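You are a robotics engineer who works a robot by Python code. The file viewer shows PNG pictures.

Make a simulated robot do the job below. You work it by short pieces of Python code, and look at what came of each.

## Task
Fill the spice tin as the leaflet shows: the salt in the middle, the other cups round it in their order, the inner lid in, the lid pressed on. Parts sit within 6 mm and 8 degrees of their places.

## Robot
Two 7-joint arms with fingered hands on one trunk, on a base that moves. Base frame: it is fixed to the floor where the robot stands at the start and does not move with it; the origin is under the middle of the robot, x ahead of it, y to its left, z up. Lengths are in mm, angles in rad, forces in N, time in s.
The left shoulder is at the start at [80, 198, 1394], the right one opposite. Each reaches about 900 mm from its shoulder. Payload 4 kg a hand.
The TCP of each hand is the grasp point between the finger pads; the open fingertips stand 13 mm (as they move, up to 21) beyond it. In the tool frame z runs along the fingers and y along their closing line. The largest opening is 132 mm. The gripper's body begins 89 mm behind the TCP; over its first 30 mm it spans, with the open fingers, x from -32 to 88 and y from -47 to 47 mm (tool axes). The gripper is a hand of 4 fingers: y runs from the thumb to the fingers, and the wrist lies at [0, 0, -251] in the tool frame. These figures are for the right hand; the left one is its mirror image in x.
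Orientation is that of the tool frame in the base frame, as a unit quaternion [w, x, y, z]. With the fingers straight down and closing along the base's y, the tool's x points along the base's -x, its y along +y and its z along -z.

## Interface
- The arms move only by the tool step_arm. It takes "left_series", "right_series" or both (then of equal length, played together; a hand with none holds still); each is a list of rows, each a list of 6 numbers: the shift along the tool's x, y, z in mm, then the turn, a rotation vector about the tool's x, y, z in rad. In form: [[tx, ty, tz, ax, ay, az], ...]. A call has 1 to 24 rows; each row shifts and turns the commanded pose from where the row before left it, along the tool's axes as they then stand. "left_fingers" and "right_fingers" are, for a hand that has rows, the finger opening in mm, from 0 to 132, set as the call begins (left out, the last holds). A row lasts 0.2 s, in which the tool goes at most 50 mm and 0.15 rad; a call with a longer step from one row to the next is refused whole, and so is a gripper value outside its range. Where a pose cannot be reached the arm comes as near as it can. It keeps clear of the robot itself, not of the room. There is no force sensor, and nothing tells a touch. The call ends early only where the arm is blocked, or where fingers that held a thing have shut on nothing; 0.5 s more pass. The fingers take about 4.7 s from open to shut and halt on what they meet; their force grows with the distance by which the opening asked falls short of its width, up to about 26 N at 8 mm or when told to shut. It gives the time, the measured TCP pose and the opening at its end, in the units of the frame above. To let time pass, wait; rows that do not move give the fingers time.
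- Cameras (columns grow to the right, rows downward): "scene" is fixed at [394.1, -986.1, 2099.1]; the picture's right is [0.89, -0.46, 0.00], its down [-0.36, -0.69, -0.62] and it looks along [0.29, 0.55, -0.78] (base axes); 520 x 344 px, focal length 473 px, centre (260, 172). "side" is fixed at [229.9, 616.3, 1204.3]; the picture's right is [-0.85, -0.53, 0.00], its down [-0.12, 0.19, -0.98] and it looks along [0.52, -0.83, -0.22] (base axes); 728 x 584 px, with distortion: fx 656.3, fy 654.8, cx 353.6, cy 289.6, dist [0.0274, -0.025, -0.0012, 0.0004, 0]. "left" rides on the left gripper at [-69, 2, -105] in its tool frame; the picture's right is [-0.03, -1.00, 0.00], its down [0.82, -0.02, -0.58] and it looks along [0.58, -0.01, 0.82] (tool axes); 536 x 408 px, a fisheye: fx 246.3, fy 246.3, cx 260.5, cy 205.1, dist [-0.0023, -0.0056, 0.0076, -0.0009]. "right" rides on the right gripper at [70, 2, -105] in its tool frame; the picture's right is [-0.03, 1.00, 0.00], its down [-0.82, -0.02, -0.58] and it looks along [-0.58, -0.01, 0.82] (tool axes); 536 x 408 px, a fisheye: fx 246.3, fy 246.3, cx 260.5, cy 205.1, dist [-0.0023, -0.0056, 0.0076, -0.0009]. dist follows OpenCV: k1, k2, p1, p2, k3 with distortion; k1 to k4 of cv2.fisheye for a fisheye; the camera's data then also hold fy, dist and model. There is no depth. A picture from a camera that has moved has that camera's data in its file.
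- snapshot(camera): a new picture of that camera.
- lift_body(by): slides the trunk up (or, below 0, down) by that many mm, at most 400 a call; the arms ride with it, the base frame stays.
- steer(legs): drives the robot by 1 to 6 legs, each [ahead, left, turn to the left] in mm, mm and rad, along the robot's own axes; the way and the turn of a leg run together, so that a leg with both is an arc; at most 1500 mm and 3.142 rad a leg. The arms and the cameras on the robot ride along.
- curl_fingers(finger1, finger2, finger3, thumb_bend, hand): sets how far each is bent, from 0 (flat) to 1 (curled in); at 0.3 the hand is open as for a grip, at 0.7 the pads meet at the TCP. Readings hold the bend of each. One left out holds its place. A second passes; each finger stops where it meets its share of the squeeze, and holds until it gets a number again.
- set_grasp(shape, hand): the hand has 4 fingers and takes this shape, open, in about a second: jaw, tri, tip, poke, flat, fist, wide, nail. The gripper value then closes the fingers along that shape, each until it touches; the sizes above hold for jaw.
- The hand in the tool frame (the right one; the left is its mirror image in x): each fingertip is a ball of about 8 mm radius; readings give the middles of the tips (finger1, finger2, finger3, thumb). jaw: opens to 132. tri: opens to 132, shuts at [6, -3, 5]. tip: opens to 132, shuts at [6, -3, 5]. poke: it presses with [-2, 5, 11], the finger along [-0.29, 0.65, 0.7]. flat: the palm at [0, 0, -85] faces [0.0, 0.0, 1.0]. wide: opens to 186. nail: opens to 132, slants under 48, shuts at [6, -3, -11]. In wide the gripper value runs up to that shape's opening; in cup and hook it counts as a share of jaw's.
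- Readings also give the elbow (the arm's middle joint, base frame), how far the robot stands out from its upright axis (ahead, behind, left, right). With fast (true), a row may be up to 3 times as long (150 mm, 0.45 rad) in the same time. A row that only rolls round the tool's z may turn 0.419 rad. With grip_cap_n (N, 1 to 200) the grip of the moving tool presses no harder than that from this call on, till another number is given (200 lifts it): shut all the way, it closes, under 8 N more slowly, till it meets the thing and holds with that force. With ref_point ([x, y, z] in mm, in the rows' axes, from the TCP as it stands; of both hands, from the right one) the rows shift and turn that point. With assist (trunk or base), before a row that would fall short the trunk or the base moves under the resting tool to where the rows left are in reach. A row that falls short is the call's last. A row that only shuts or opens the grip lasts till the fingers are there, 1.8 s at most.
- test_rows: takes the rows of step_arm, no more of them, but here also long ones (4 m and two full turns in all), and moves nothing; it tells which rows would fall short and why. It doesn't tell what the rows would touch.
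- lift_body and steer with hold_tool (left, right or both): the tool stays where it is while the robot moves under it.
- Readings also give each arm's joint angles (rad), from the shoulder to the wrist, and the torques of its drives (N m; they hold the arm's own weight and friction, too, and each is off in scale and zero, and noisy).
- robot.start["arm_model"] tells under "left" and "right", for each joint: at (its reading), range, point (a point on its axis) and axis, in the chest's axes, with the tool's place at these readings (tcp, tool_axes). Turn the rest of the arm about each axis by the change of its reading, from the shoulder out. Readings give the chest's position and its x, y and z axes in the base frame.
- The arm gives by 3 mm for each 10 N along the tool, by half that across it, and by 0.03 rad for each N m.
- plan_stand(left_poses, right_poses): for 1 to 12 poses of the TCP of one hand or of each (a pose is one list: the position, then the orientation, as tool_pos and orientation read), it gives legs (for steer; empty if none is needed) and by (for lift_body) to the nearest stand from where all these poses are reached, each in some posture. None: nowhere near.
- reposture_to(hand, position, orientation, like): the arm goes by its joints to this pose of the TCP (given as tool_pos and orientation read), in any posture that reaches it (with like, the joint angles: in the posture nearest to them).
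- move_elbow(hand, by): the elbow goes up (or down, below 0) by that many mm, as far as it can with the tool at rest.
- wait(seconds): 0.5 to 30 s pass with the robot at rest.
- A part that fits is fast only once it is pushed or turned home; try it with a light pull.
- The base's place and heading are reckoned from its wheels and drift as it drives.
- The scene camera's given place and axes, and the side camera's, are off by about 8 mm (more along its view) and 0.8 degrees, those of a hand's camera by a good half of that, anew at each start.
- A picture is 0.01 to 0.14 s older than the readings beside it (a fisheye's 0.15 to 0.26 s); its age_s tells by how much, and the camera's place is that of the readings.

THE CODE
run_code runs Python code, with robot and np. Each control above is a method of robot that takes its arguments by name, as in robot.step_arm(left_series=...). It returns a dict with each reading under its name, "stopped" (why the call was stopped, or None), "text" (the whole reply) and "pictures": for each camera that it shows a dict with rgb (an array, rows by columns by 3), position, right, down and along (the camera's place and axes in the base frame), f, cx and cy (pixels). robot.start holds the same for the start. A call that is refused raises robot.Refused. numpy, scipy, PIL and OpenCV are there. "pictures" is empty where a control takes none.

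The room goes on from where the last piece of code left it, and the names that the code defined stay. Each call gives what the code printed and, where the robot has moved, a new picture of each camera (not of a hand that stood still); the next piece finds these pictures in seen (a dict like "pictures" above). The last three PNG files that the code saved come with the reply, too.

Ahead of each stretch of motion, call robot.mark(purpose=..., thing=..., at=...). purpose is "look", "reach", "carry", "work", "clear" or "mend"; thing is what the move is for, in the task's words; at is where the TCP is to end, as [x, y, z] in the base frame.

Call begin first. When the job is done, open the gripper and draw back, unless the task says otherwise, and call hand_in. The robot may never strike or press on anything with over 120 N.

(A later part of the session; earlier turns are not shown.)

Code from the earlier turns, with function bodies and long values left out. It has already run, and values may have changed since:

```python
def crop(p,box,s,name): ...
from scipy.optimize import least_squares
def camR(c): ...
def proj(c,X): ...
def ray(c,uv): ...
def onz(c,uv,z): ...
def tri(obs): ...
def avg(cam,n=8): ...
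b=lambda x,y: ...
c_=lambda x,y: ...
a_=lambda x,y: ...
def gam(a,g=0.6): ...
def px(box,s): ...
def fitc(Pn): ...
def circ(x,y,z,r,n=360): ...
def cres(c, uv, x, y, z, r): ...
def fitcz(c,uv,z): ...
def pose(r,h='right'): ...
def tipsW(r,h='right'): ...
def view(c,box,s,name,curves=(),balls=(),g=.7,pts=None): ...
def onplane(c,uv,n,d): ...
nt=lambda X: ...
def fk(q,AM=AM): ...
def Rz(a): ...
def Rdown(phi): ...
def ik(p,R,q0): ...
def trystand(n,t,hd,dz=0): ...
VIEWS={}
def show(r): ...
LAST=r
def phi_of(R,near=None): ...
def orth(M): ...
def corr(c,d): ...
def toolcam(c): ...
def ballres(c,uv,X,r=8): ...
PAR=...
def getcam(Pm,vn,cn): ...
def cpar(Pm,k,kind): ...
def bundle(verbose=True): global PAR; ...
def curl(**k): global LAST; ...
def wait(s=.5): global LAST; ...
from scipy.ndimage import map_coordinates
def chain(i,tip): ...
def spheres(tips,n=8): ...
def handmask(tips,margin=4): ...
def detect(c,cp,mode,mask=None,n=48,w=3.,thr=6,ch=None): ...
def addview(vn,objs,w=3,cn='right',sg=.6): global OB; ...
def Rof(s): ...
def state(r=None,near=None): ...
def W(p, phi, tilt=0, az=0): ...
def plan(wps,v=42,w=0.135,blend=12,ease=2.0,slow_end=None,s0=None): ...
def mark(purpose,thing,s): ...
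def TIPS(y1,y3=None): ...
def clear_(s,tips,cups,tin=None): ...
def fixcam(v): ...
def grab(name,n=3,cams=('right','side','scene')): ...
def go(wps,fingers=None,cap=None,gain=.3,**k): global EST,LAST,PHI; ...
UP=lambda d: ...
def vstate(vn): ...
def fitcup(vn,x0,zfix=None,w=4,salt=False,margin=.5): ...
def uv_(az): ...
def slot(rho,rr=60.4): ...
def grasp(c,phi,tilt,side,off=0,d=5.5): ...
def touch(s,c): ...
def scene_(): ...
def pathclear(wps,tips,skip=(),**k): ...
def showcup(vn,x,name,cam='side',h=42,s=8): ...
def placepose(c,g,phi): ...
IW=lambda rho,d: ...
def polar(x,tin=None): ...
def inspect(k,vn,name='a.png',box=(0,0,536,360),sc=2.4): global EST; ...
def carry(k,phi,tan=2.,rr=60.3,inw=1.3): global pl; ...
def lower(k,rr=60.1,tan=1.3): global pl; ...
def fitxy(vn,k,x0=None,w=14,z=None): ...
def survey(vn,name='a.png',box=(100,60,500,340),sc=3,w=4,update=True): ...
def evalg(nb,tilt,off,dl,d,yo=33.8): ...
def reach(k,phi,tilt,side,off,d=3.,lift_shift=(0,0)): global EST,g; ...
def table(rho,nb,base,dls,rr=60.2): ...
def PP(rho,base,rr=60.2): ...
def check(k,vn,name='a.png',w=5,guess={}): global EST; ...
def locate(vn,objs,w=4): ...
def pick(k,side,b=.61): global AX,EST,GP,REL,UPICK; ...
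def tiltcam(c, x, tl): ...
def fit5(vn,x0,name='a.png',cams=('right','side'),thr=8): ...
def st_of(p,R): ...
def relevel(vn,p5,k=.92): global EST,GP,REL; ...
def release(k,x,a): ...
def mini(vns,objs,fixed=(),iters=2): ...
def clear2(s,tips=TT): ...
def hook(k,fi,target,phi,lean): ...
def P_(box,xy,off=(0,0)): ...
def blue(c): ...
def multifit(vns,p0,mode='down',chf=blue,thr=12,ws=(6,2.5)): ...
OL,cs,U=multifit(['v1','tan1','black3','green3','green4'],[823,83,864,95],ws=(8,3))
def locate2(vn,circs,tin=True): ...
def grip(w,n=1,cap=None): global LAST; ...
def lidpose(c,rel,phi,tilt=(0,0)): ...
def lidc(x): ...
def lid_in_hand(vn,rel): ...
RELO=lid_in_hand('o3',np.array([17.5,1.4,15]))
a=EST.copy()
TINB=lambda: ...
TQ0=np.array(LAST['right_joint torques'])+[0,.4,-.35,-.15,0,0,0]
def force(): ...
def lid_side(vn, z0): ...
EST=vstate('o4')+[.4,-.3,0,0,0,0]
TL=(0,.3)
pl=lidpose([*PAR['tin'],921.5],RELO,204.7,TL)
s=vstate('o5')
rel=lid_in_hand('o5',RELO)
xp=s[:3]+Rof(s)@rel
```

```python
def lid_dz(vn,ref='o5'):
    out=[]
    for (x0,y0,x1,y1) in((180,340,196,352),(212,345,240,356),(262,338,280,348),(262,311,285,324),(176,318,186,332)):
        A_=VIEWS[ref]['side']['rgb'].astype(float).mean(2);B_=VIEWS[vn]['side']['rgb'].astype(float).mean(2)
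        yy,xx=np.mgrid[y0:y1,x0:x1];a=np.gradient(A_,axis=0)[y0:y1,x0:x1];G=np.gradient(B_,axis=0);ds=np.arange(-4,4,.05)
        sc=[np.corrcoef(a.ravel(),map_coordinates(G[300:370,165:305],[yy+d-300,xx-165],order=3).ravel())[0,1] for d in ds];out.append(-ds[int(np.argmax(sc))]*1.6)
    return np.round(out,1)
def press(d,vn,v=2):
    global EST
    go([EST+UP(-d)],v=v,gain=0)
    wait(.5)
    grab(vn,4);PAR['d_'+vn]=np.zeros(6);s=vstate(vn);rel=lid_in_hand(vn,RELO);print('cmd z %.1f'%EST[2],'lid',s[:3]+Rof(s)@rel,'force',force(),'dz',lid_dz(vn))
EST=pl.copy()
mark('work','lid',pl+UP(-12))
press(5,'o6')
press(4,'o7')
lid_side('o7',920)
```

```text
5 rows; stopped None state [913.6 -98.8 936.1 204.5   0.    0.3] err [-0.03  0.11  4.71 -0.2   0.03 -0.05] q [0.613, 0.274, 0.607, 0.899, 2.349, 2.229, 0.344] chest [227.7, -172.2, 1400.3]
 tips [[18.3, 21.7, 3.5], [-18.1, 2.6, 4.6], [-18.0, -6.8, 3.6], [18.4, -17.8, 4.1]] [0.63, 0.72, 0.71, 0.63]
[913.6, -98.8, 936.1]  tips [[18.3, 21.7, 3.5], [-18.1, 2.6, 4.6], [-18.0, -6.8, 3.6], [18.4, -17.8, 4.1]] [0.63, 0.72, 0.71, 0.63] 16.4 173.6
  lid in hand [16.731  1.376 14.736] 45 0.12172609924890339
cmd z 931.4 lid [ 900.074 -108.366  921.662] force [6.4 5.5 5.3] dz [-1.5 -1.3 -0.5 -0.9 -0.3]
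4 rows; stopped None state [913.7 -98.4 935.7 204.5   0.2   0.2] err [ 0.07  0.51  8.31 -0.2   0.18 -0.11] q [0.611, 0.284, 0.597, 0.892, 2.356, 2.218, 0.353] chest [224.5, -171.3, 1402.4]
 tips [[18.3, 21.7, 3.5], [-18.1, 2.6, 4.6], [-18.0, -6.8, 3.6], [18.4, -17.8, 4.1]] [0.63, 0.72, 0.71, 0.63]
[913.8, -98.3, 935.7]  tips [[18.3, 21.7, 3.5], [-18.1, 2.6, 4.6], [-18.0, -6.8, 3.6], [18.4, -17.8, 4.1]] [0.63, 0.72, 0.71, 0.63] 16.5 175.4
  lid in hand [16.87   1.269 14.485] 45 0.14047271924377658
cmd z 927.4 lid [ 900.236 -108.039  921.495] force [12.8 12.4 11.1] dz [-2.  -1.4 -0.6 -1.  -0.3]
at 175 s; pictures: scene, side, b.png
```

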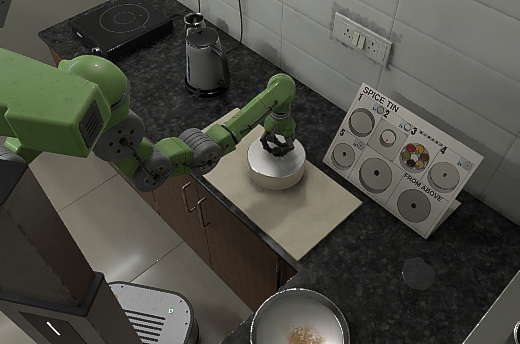

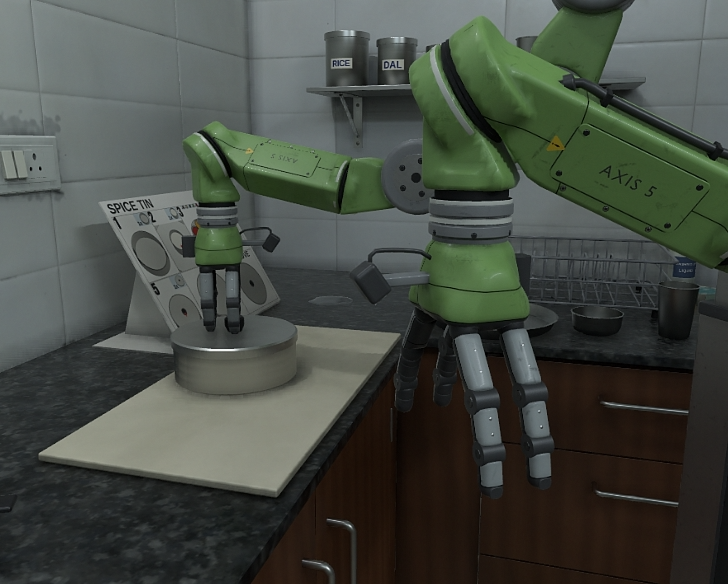

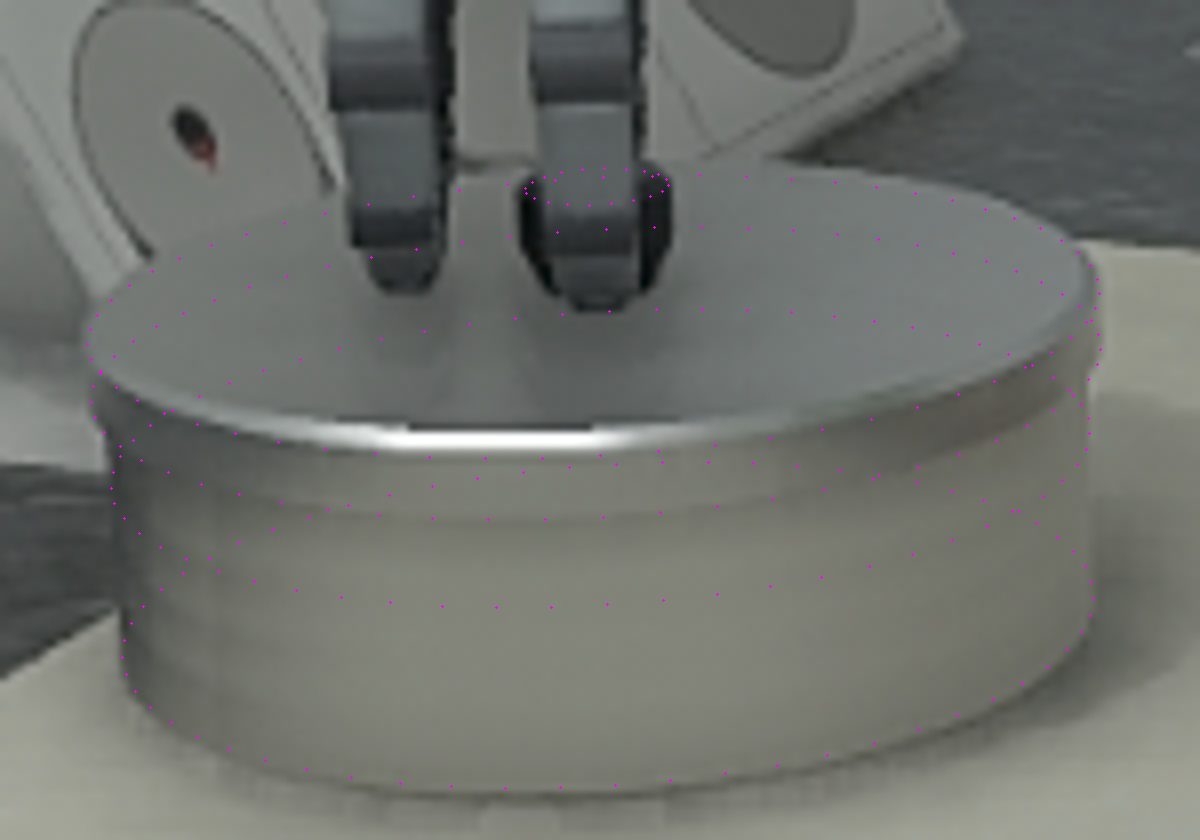

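```python
press(5,'o8')
if force().mean()<24: press(5,'o9')
lid_side('o9' if 'o9' in VIEWS else 'o8',920)
```

```text
5 rows; stopped None state [914.8 -97.  934.  204.3   0.1   0.1] err [ 1.17  1.91 11.61 -0.35  0.07 -0.15] q [0.613, 0.29, 0.588, 0.888, 2.361, 2.211, 0.356] chest [224.0, -172.3, 1400.9]
 tips [[18.3, 21.7, 3.5], [-18.1, 2.6, 4.6], [-18.0, -6.8, 3.6], [18.4, -17.8, 4.1]] [0.63, 0.72, 0.71, 0.63]
[914.8, -97.0, 934.0]  tips [[18.3, 21.7, 3.5], [-18.1, 2.6, 4.6], [-18.0, -6.8, 3.6], [18.4, -17.8, 4.1]] [0.63, 0.72, 0.71, 0.63] 17.1 177.2
  lid in hand [16.957  1.287 14.448] 44 0.11141067817071978
cmd z 922.4 lid [ 901.046 -107.103  920.227] force [16.7 16.8 15.8] dz [-2.7 -2.2 -1.4 -1.9 -0.3]
5 rows; stopped None state [914.7 -96.9 934.  204.3   0.1   0. ] err [ 1.07  2.01 16.61 -0.35  0.11 -0.26] q [0.613, 0.297, 0.581, 0.887, 2.367, 2.203, 0.361] chest [223.2, -172.0, 1400.9]
 tips [[18.3, 21.7, 3.5], [-18.1, 2.6, 4.6], [-18.0, -6.8, 3.6], [18.4, -17.8, 4.1]] [0.63, 0.72, 0.71, 0.63]
[914.8, -96.9, 933.9]  tips [[18.3, 21.7, 3.5], [-18.1, 2.6, 4.6], [-18.0, -6.8, 3.6], [18.4, -17.8, 4.1]] [0.63, 0.72, 0.71, 0.63] 17.2 178.7
  lid in hand [16.868  1.275 14.262] 45 0.12132379148673543
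cmd z 917.4 lid [ 900.727 -107.619  920.525] force [23.9 24.9 23.4] dz [-2.7 -2.2 -1.4 -1.9 -0.3]
at 179 s; pictures: scene, side, b.png
```

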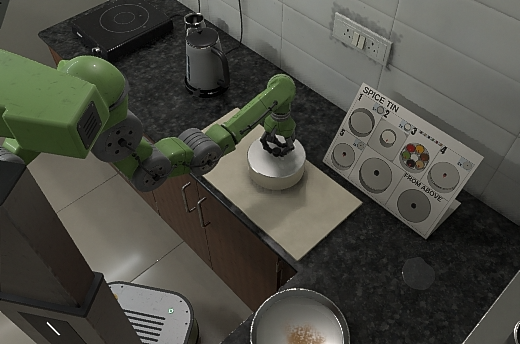

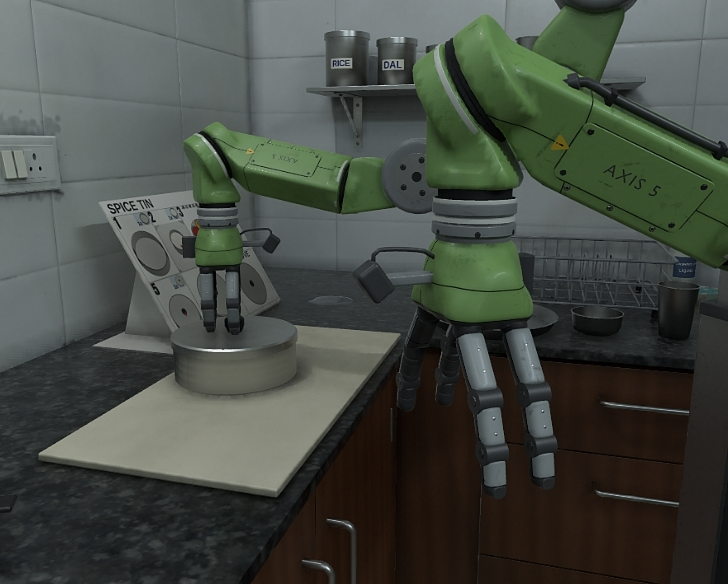

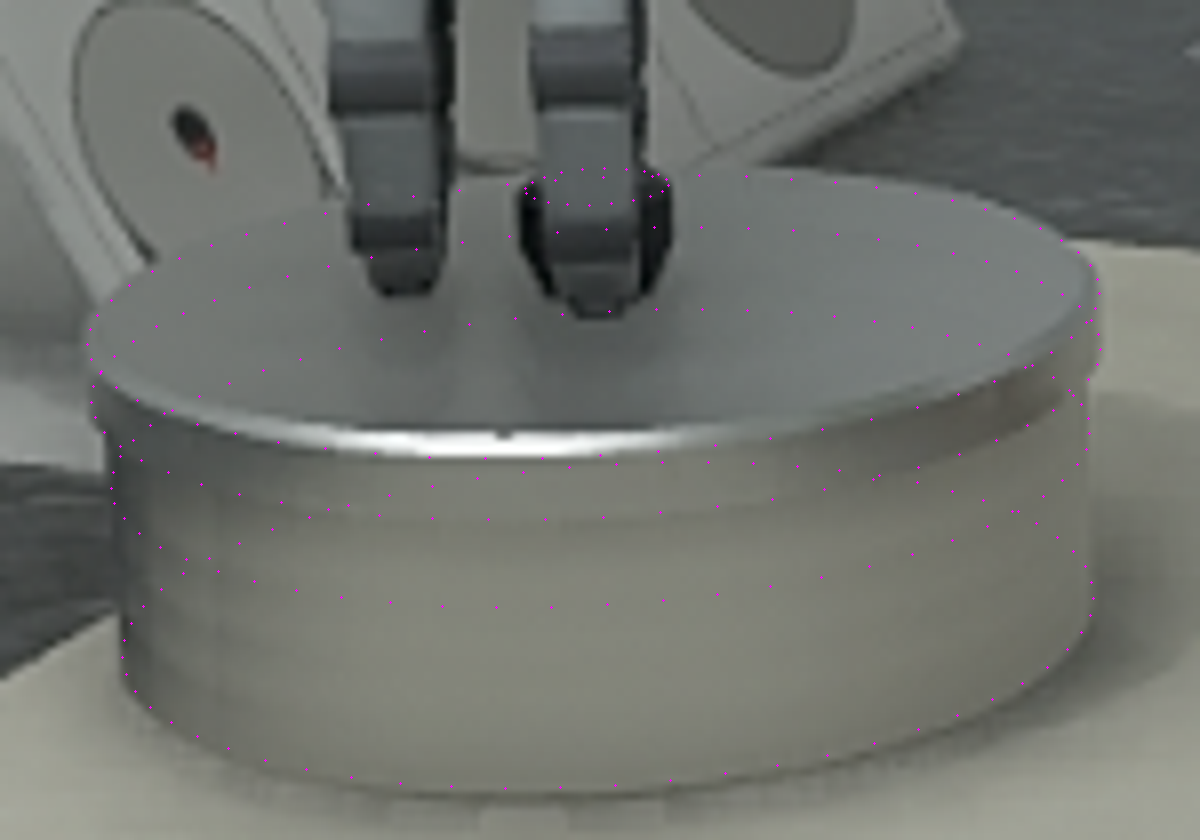

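```python
mark('work','lid',EST+UP(20.5))
press(-20.5,'o10',v=4)
print(LAST['right_joint torques'])
lid_side('o10',920)
```

```text
7 rows; stopped None state [912.2 -97.7 935.9 204.5   0.1   0.4] err [-1.43  1.21 -1.99 -0.2   0.1   0.1 ] q [0.611, 0.264, 0.616, 0.906, 2.344, 2.241, 0.337] chest [228.4, -171.9, 1400.3]
 tips [[17.7, 20.6, 4.7], [-18.1, 2.6, 4.6], [-18.0, -6.8, 3.6], [18.4, -17.8, 4.1]] [0.63, 0.72, 0.71, 0.63]
[913.4, -97.0, 938.3]  tips [[17.7, 20.6, 4.7], [-18.1, 2.6, 4.6], [-18.0, -6.8, 3.6], [18.4, -17.8, 4.1]] [0.63, 0.72, 0.71, 0.63] 16.4 181.0
  lid in hand [16.982  1.266 14.94 ] 46 0.1520905173325671
cmd z 937.9 lid [ 899.455 -107.831  923.746] force [-0.4  0.2  0.5] dz [1.7 2.2 2.8 2.6 0.2]
[-0.14, 16.7, 12.26, 6.2, 0.06, -0.04, 0.12]
at 181 s; pictures: scene, right, left, side, b.png
```

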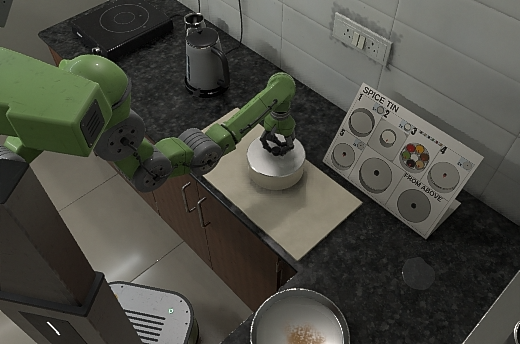

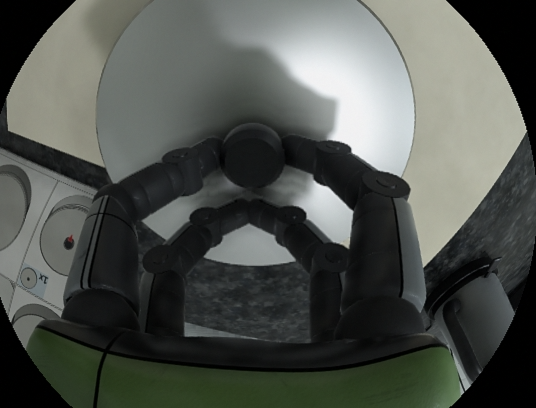

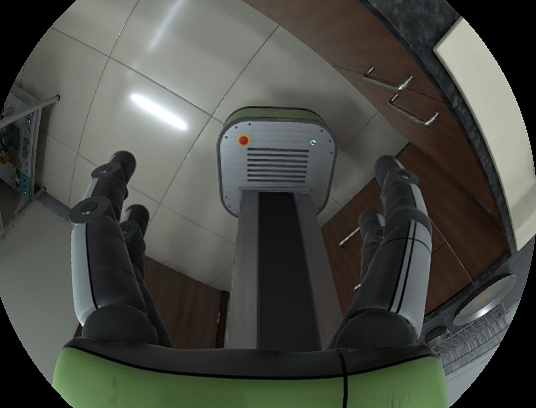

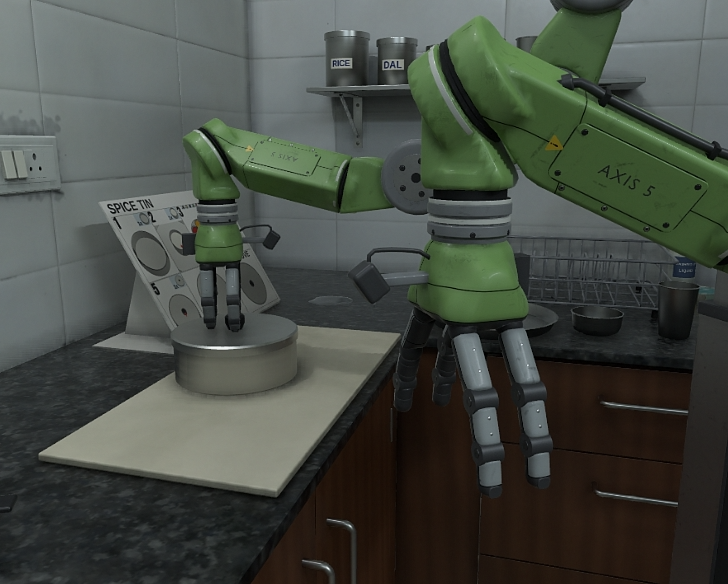

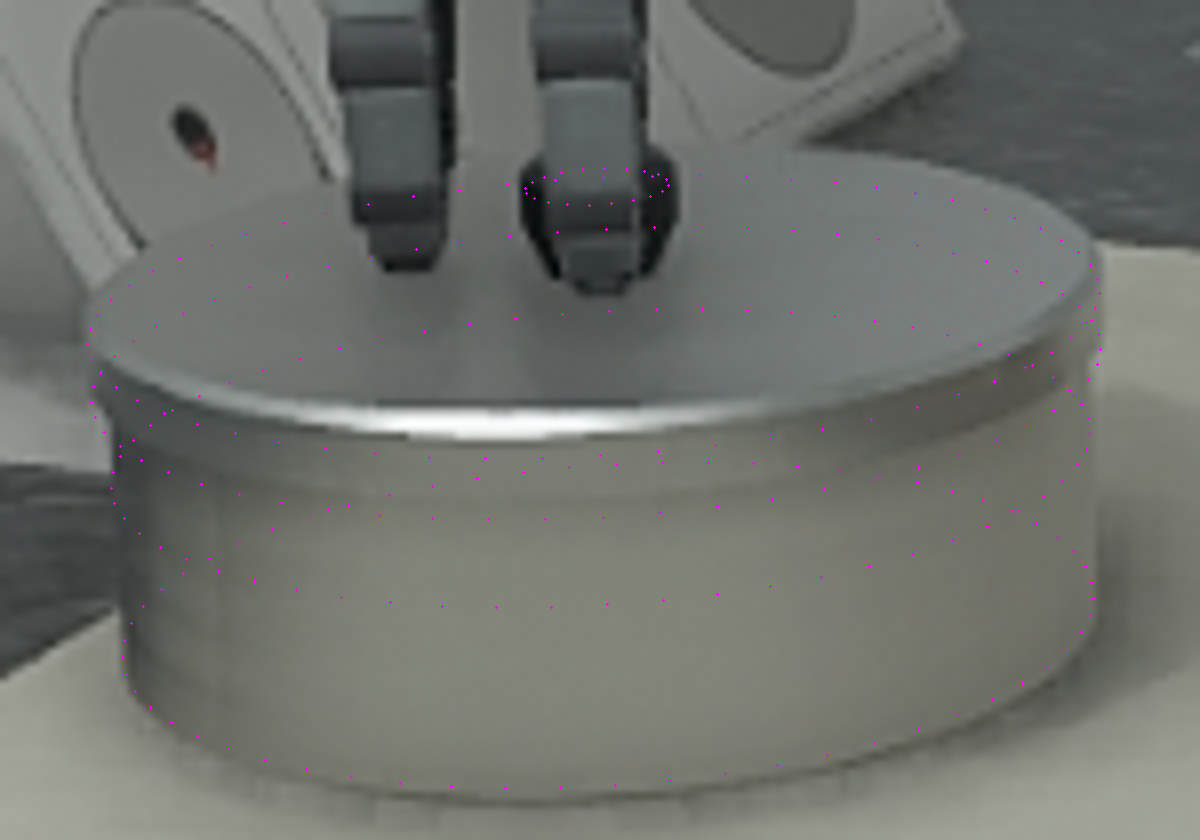

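```python
import inspect
print(list(VIEWS.keys())[-14:])
grab('q0',6);PAR['d_q0']=np.zeros(6)
s=vstate('q0');rel=lid_in_hand('q0',RELO);xp=s[:3]+Rof(s)@rel;print(s,xp,force(),lid_dz('q0'))
view(getcam(PAR,'q0','side'),(160,295,310,400),8,'a.png')
view(getcam(PAR,'q0','side'),(160,295,310,400),8,'b.png',curves=lidc(xp)+TINB())
view(getcam(PAR,'q0','scene'),(240,125,315,195),12,'c.png',curves=lidc(xp)+TINB())
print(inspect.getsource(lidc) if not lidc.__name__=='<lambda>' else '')
```

```text
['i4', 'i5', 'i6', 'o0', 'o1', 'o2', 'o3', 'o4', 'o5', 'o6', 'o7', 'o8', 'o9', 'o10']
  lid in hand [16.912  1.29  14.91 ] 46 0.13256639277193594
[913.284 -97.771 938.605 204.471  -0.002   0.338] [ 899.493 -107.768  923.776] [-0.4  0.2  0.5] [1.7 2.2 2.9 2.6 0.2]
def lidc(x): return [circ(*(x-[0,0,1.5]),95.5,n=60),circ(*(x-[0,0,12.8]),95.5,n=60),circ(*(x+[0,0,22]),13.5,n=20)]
at 181 s; pictures: a.png, b.png, c.png
```

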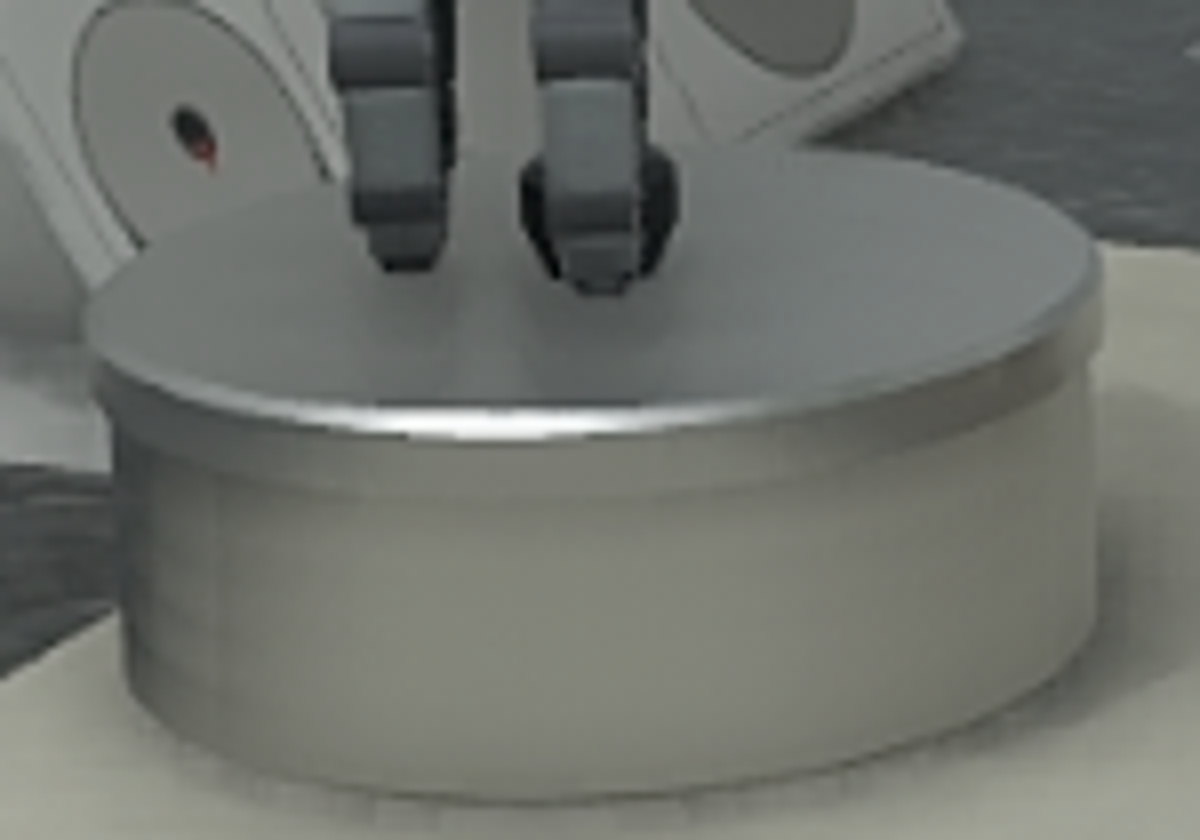

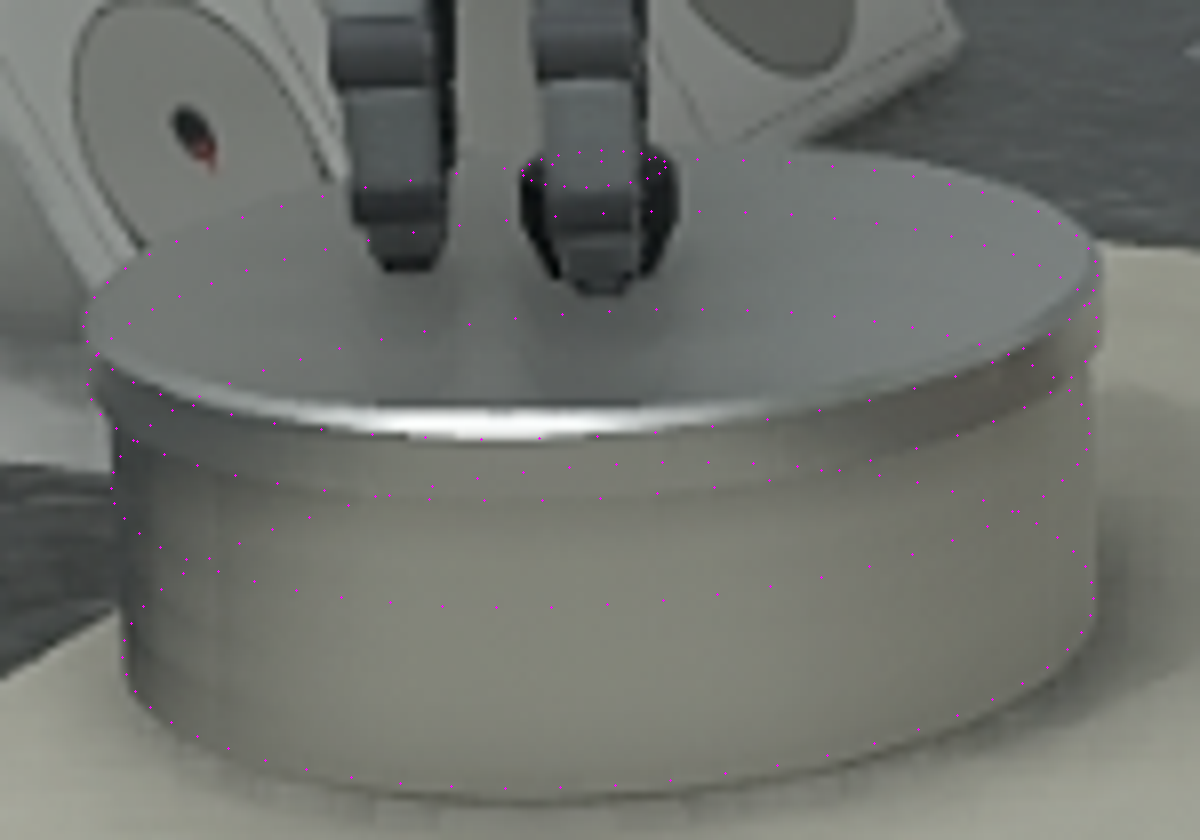

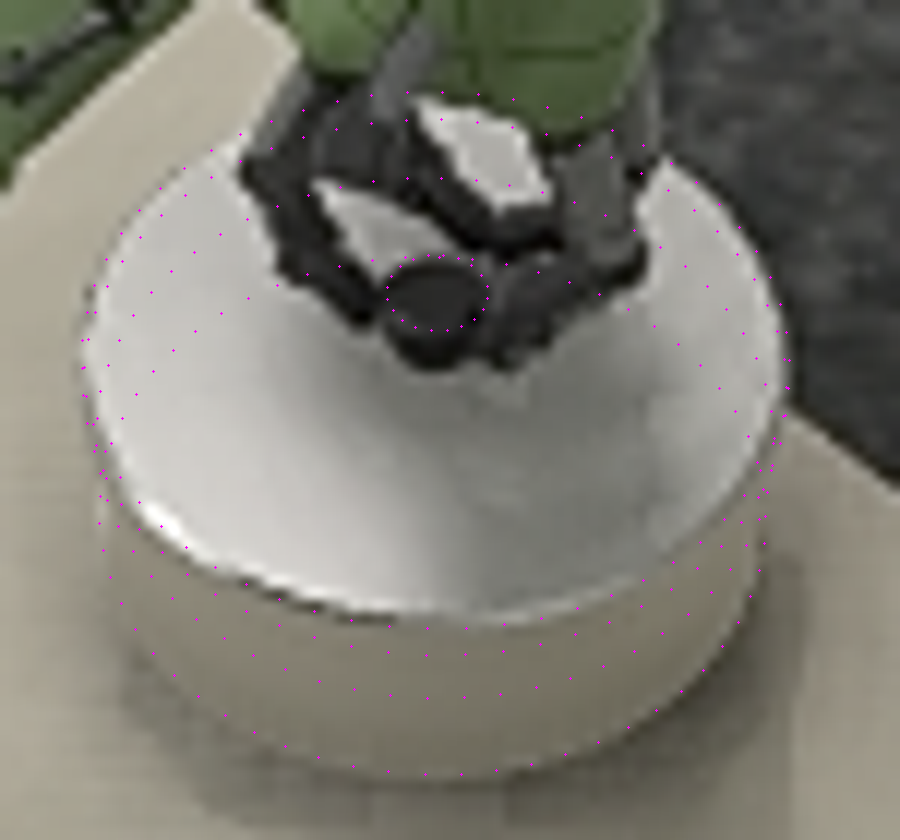

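```python
import cv2
from PIL import Image
def crop(vn,box=(160,295,310,400),k=4):
    a=VIEWS[vn]['side']['rgb'].astype(np.float32)[box[1]:box[3],box[0]:box[2]]
    return cv2.resize(a,None,fx=k,fy=k,interpolation=cv2.INTER_CUBIC)
for vn in['o4','o5','o6','o7','o8','o9','o10','q0']: print(vn,vstate(vn).round(1),VIEWS[vn]['r']['time_s'],VIEWS[vn]['r']['right_joint torques'])
def df(a,b): return np.clip(128+4*(crop(b)-crop(a)),0,255)
im=np.vstack([np.hstack([df('o5','o6'),df('o6','o7')]),np.hstack([df('o7','o8'),df('o8','o9')]),np.hstack([df('o9','q0'),df('o5','q0')])])
Image.fromarray(im.astype(np.uint8)).save('a.png')
im=np.vstack([np.hstack([crop('o5'),crop('o7')]),np.hstack([crop('o9'),crop('q0')])])
Image.fromarray(np.clip(im*1.5,0,255).astype(np.uint8)).save('b.png')
```

```text
o4 [913.2 -99.2 951.8 204.9   0.1   0.1] 169.5 [-0.25, 16.1, 12.72, 6.49, 0.03, 0.03, 0.1]
o5 [913.1 -98.2 936.4 204.5   0.1   0.1] 171.6 [-0.3, 15.71, 12.18, 6.21, 0.1, 0.22, 0.12]
o6 [913.8 -98.6 936.4 204.5   0.1   0.2] 173.6 [-0.69, 13.28, 9.83, 4.71, 0.26, 0.24, 0.14]
o7 [914.  -98.1 935.9 204.4   0.1   0.2] 175.4 [-1.13, 10.01, 6.68, 2.96, 0.47, -0.08, 0.16]
o8 [914.8 -97.1 934.7 204.3   0.2   0.2] 177.2 [-1.54, 8.07, 4.67, 1.51, 0.68, -0.1, 0.13]
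o9 [914.4 -97.7 934.8 204.4   0.1   0. ] 178.7 [-1.74, 4.35, 0.96, -0.82, 0.85, -0.24, 0.14]
o10 [913.3 -97.8 938.6 204.5  -0.    0.3] 181.0 [-0.14, 16.7, 12.26, 6.2, 0.06, -0.04, 0.12]
q0 [913.3 -97.8 938.6 204.5  -0.    0.3] 181.0 [-0.14, 16.7, 12.26, 6.2, 0.06, -0.04, 0.12]
at 181 s; pictures: a.png, b.png
```

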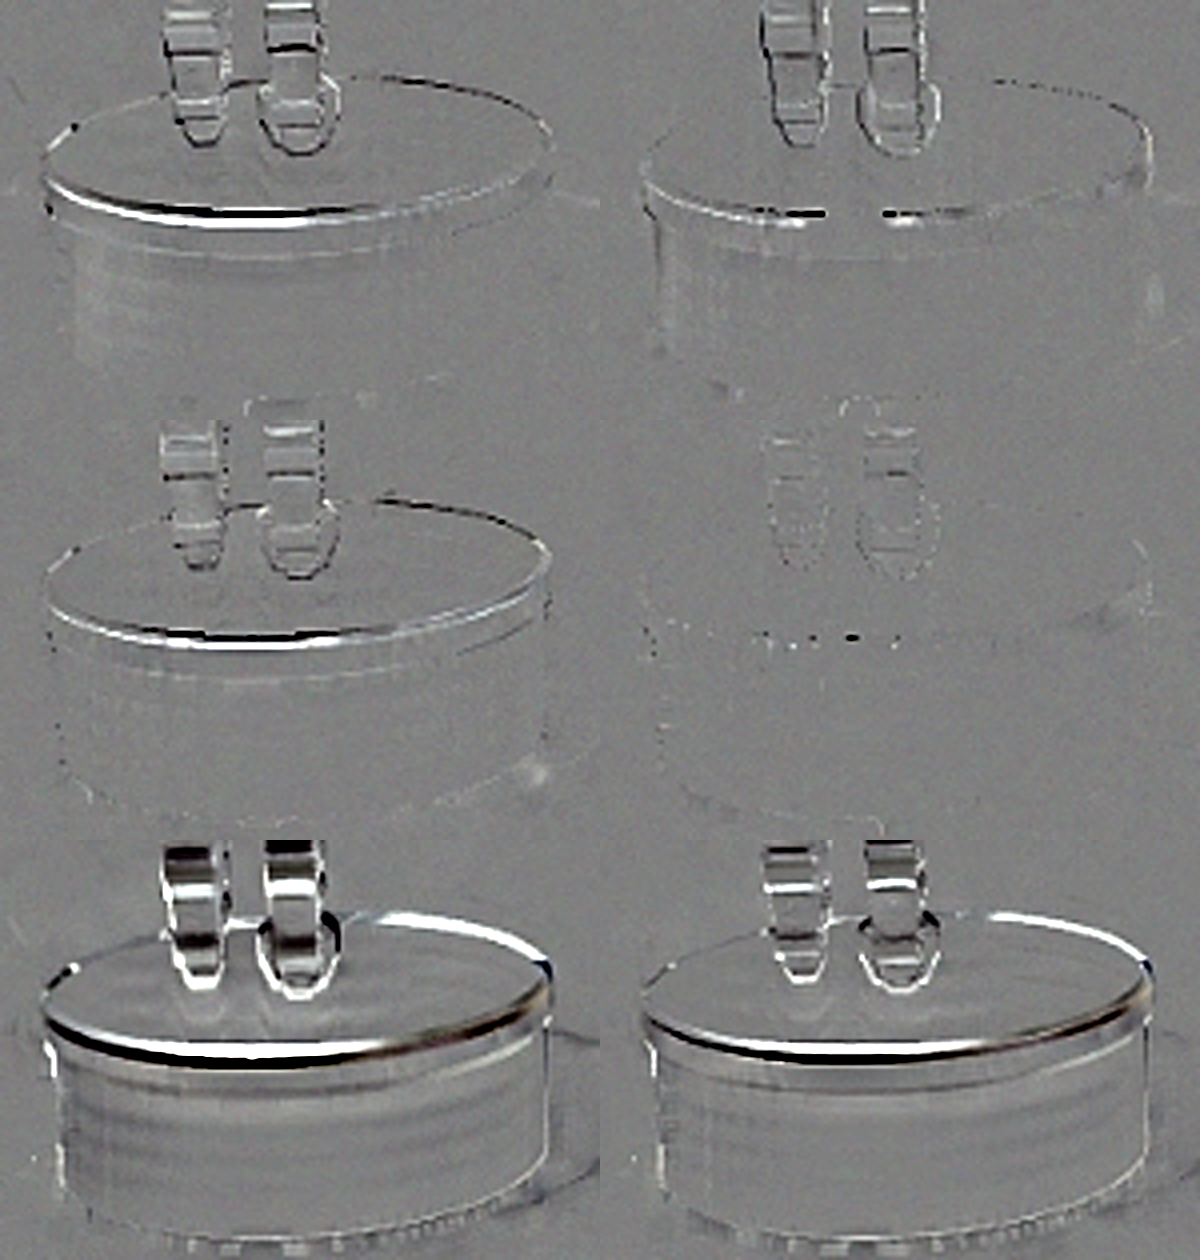

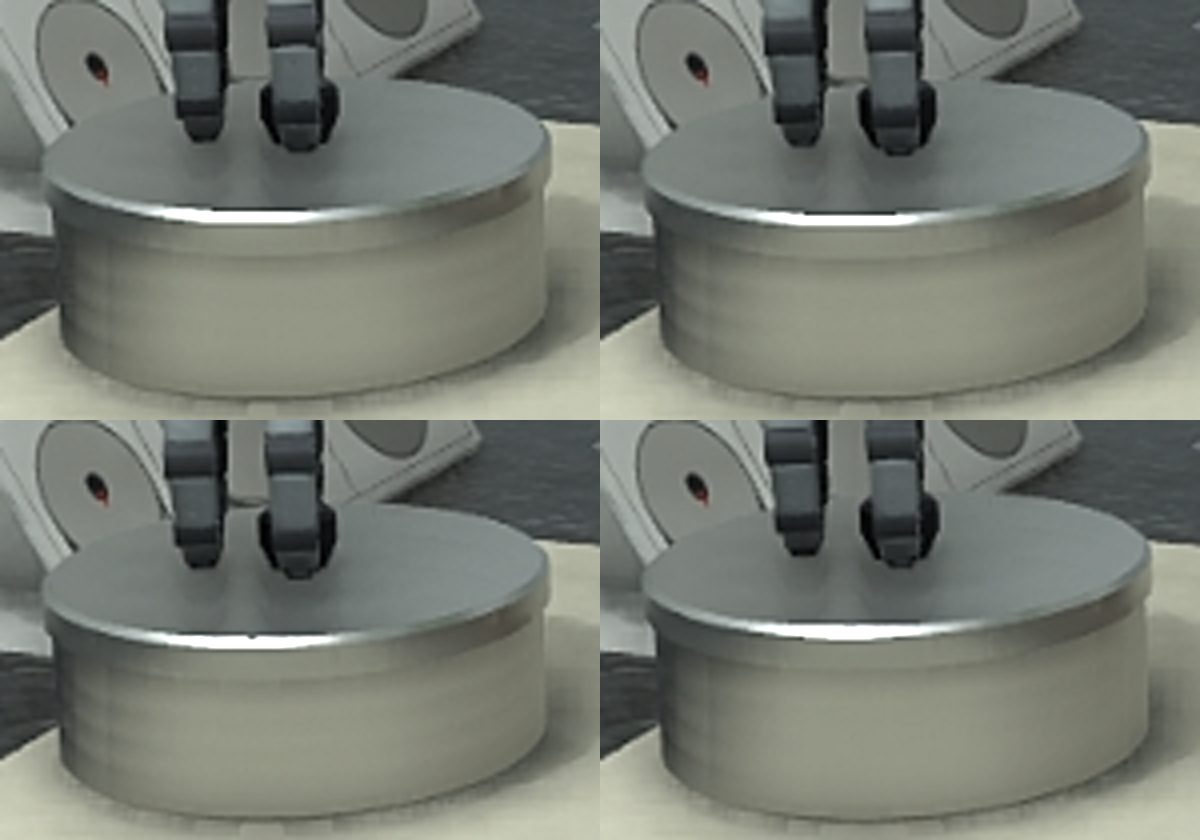

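```python
tgt=EST+UP(22)
mark('mend','lid: lift it clear after the pull freed it',tgt)
go([tgt],v=6,gain=0)
grab('q1',6);PAR['d_q1']=np.zeros(6)
s=vstate('q1');rel=lid_in_hand('q1',RELO);xp=s[:3]+Rof(s)@rel;print(s,xp,force())
def shift1(cam,a,b,box,ax):
    x0,y0,x1,y1=box
    A_=VIEWS[a][cam]['rgb'].astype(float).mean(2);B_=VIEWS[b][cam]['rgb'].astype(float).mean(2)
    yy,xx=np.mgrid[y0:y1,x0:x1];ga=np.gradient(A_,axis=ax)[y0:y1,x0:x1];G=np.gradient(B_,axis=ax)[y0-10:y1+10,x0-10:x1+10];ds=np.arange(-3,3,.05)
    sc=[np.corrcoef(ga.ravel(),map_coordinates(G,[yy-y0+10+d*(ax==0),xx-x0+10+d*(ax==1)],order=3).ravel())[0,1] for d in ds]
    return round(ds[int(np.argmax(sc))],2),round(max(sc),2)
for b in('o5','o7','o9','q0','q1'):
    print(b,'left',shift1('side','o4',b,(171,356,180,380),1),'right',shift1('side','o4',b,(293,345,301,368),1),'bottom',shift1('side','o4',b,(205,390,250,398),0),'scene bottom',shift1('scene','o4',b,(266,185,288,193),0),'scene left',shift1('scene','o4',b,(245,166,254,178),1))
view(getcam(PAR,'q1','side'),(160,275,310,400),7,'b.png',curves=lidc(xp)+TINB())
view(getcam(PAR,'q1','scene'),(240,125,315,195),12,'c.png',curves=lidc(xp)+TINB())
```

```text
6 rows; stopped None state [914.9 -98.  962.  204.5   0.1   0.4] err [ 1.27  0.91  2.11 -0.2   0.1   0.1 ] q [0.613, 0.262, 0.679, 0.895, 2.285, 2.328, 0.279] chest [226.6, -170.9, 1402.0]
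 tips [[17.7, 20.6, 4.7], [-18.1, 2.6, 4.6], [-18.0, -6.8, 3.6], [18.4, -17.8, 4.1]] [0.63, 0.72, 0.71, 0.63]
  lid in hand [17.229  1.342 14.93 ] 43 0.11350686871751926
[914.335 -98.535 961.495 204.457   0.059   0.389] [ 900.253 -108.679  946.651] [ 1.3 -0.9 -1. ]
o5 left (np.float64(-0.0), np.float64(0.99)) right (np.float64(0.15), np.float64(0.94)) bottom (np.float64(-0.05), np.float64(0.97)) scene bottom (np.float64(-0.0), np.float64(0.98)) scene left (np.float64(-2.55), np.float64(0.76))
o7 left (np.float64(-0.0), np.float64(0.98)) right (np.float64(0.1), np.float64(0.93)) bottom (np.float64(-0.05), np.float64(0.96)) scene bottom (np.float64(-0.0), np.float64(0.97)) scene left (np.float64(-2.6), np.float64(0.78))
o9 left (np.float64(-0.05), np.float64(0.98)) right (np.float64(0.1), np.float64(0.95)) bottom (np.float64(-0.05), np.float64(0.95)) scene bottom (np.float64(-0.0), np.float64(0.98)) scene left (np.float64(-2.55), np.float64(0.76))
q0 left (np.float64(0.3), np.float64(0.97)) right (np.float64(0.75), np.float64(0.93)) bottom (np.float64(0.3), np.float64(0.93)) scene bottom (np.float64(0.1), np.float64(0.95)) scene left (np.float64(-2.55), np.float64(0.82))
q1 left (np.float64(0.35), np.float64(0.97)) right (np.float64(0.75), np.float64(0.92)) bottom (np.float64(0.3), np.float64(0.93)) scene bottom (np.float64(0.05), np.float64(0.96)) scene left (np.float64(0.2), np.float64(0.59))
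at 183 s; pictures: scene, right, side, b.png, c.png
```

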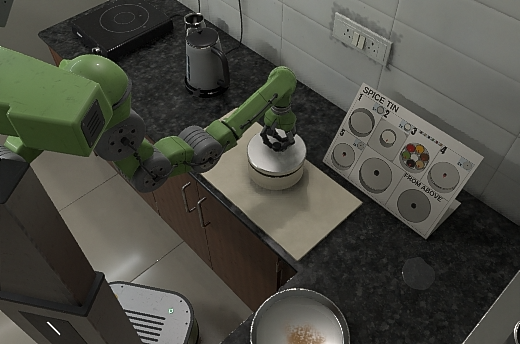

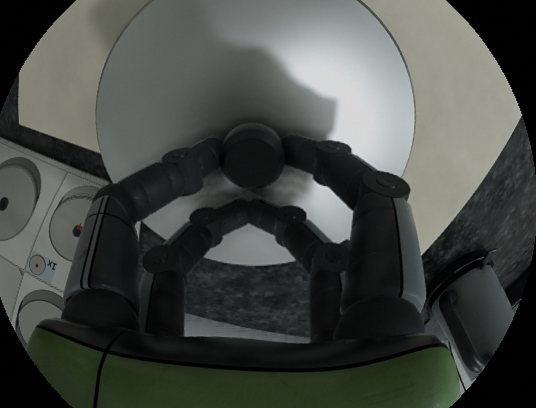

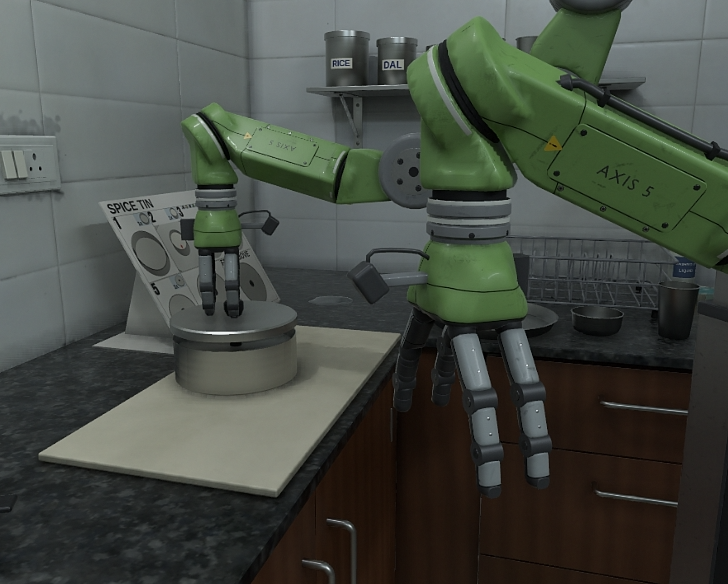

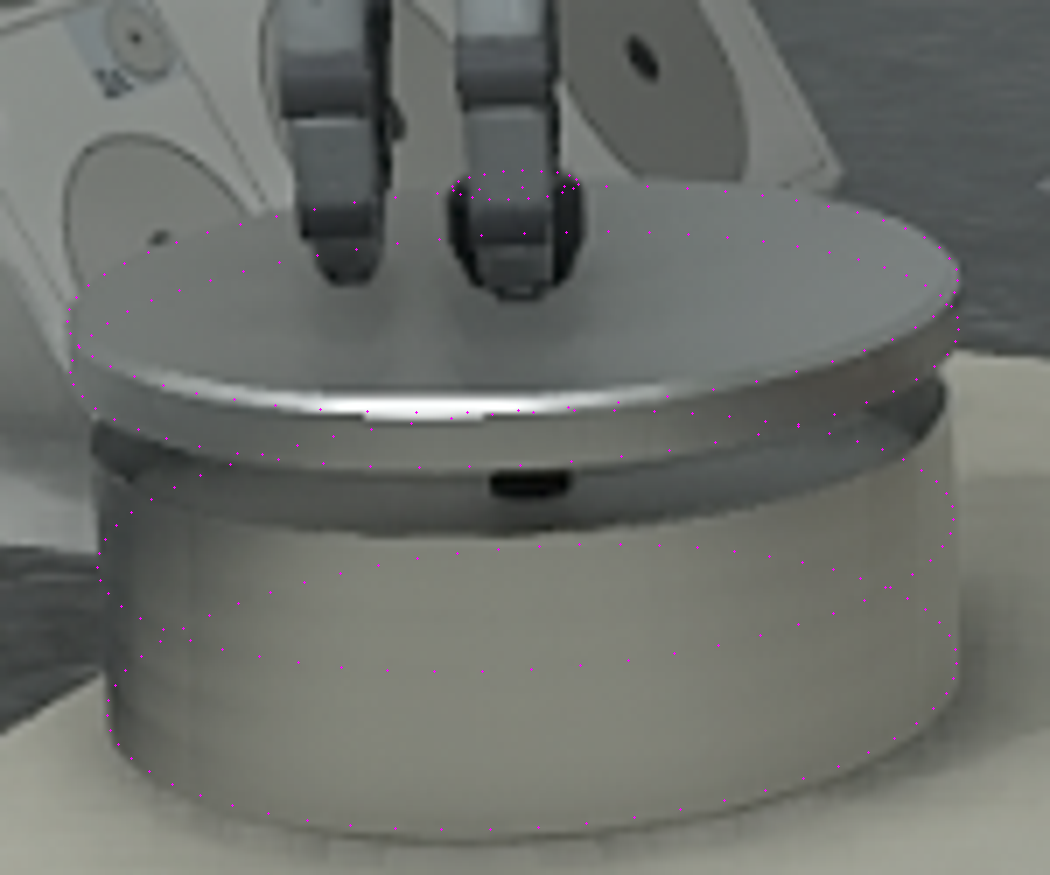

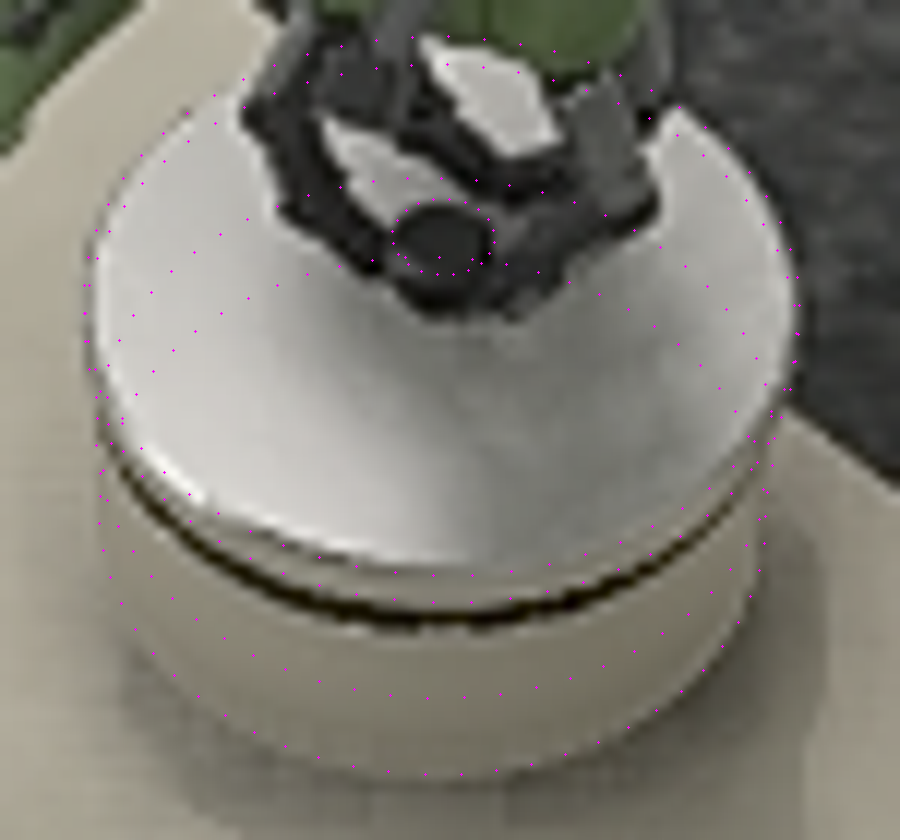

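```python
PAR['tin']=np.array(PAR['tin'])+[-1.4,.4]
print(PAR['tin'])
S0=EST.copy();S0[:2]+=[-1.4,.3]
a=S0.copy();a[2]=951
b=S0.copy();b[2]=934
mark('mend','lid: set it on the tin again',b)
go([a,b],v=4,gain=0,blend=2)
grab('q2',6);PAR['d_q2']=np.zeros(6)
s=vstate('q2');rel=lid_in_hand('q2',RELO);xp=s[:3]+Rof(s)@rel;print(s,xp,force(),lid_dz('q2'))
for v_ in('o6','o7','o8','o9'):print(v_,lid_dz(v_))
view(getcam(PAR,'q2','side'),(160,295,310,400),8,'b.png',curves=lidc(xp)+TINB())
```

```text
[ 898.274 -108.16 ]
9 rows; stopped None state [912.8 -97.4 936.2 204.5   0.1   0.4] err [ 0.57  1.21  2.2  -0.2   0.1   0.1 ] q [0.609, 0.269, 0.609, 0.906, 2.342, 2.239, 0.339] chest [226.6, -171.2, 1402.0]
 tips [[17.7, 20.6, 4.7], [-18.1, 2.6, 4.6], [-18.0, -6.8, 3.6], [18.4, -17.8, 4.1]] [0.63, 0.72, 0.71, 0.63]
  lid in hand [16.788  1.396 14.994] 45 0.1075437737083463
[912.51  -98.025 936.187 204.503   0.041   0.384] [ 898.738 -107.856  921.278] [4.1 1.7 1.5] [-1.7 -1.4 -1.  -1.  -0.3]
o6 [-1.5 -1.3 -0.5 -0.9 -0.3]
o7 [-2.  -1.4 -0.6 -1.  -0.3]
o8 [-2.7 -2.2 -1.4 -1.9 -0.3]
o9 [-2.7 -2.2 -1.4 -1.9 -0.3]
at 185 s; pictures: scene, right, side, b.png
```

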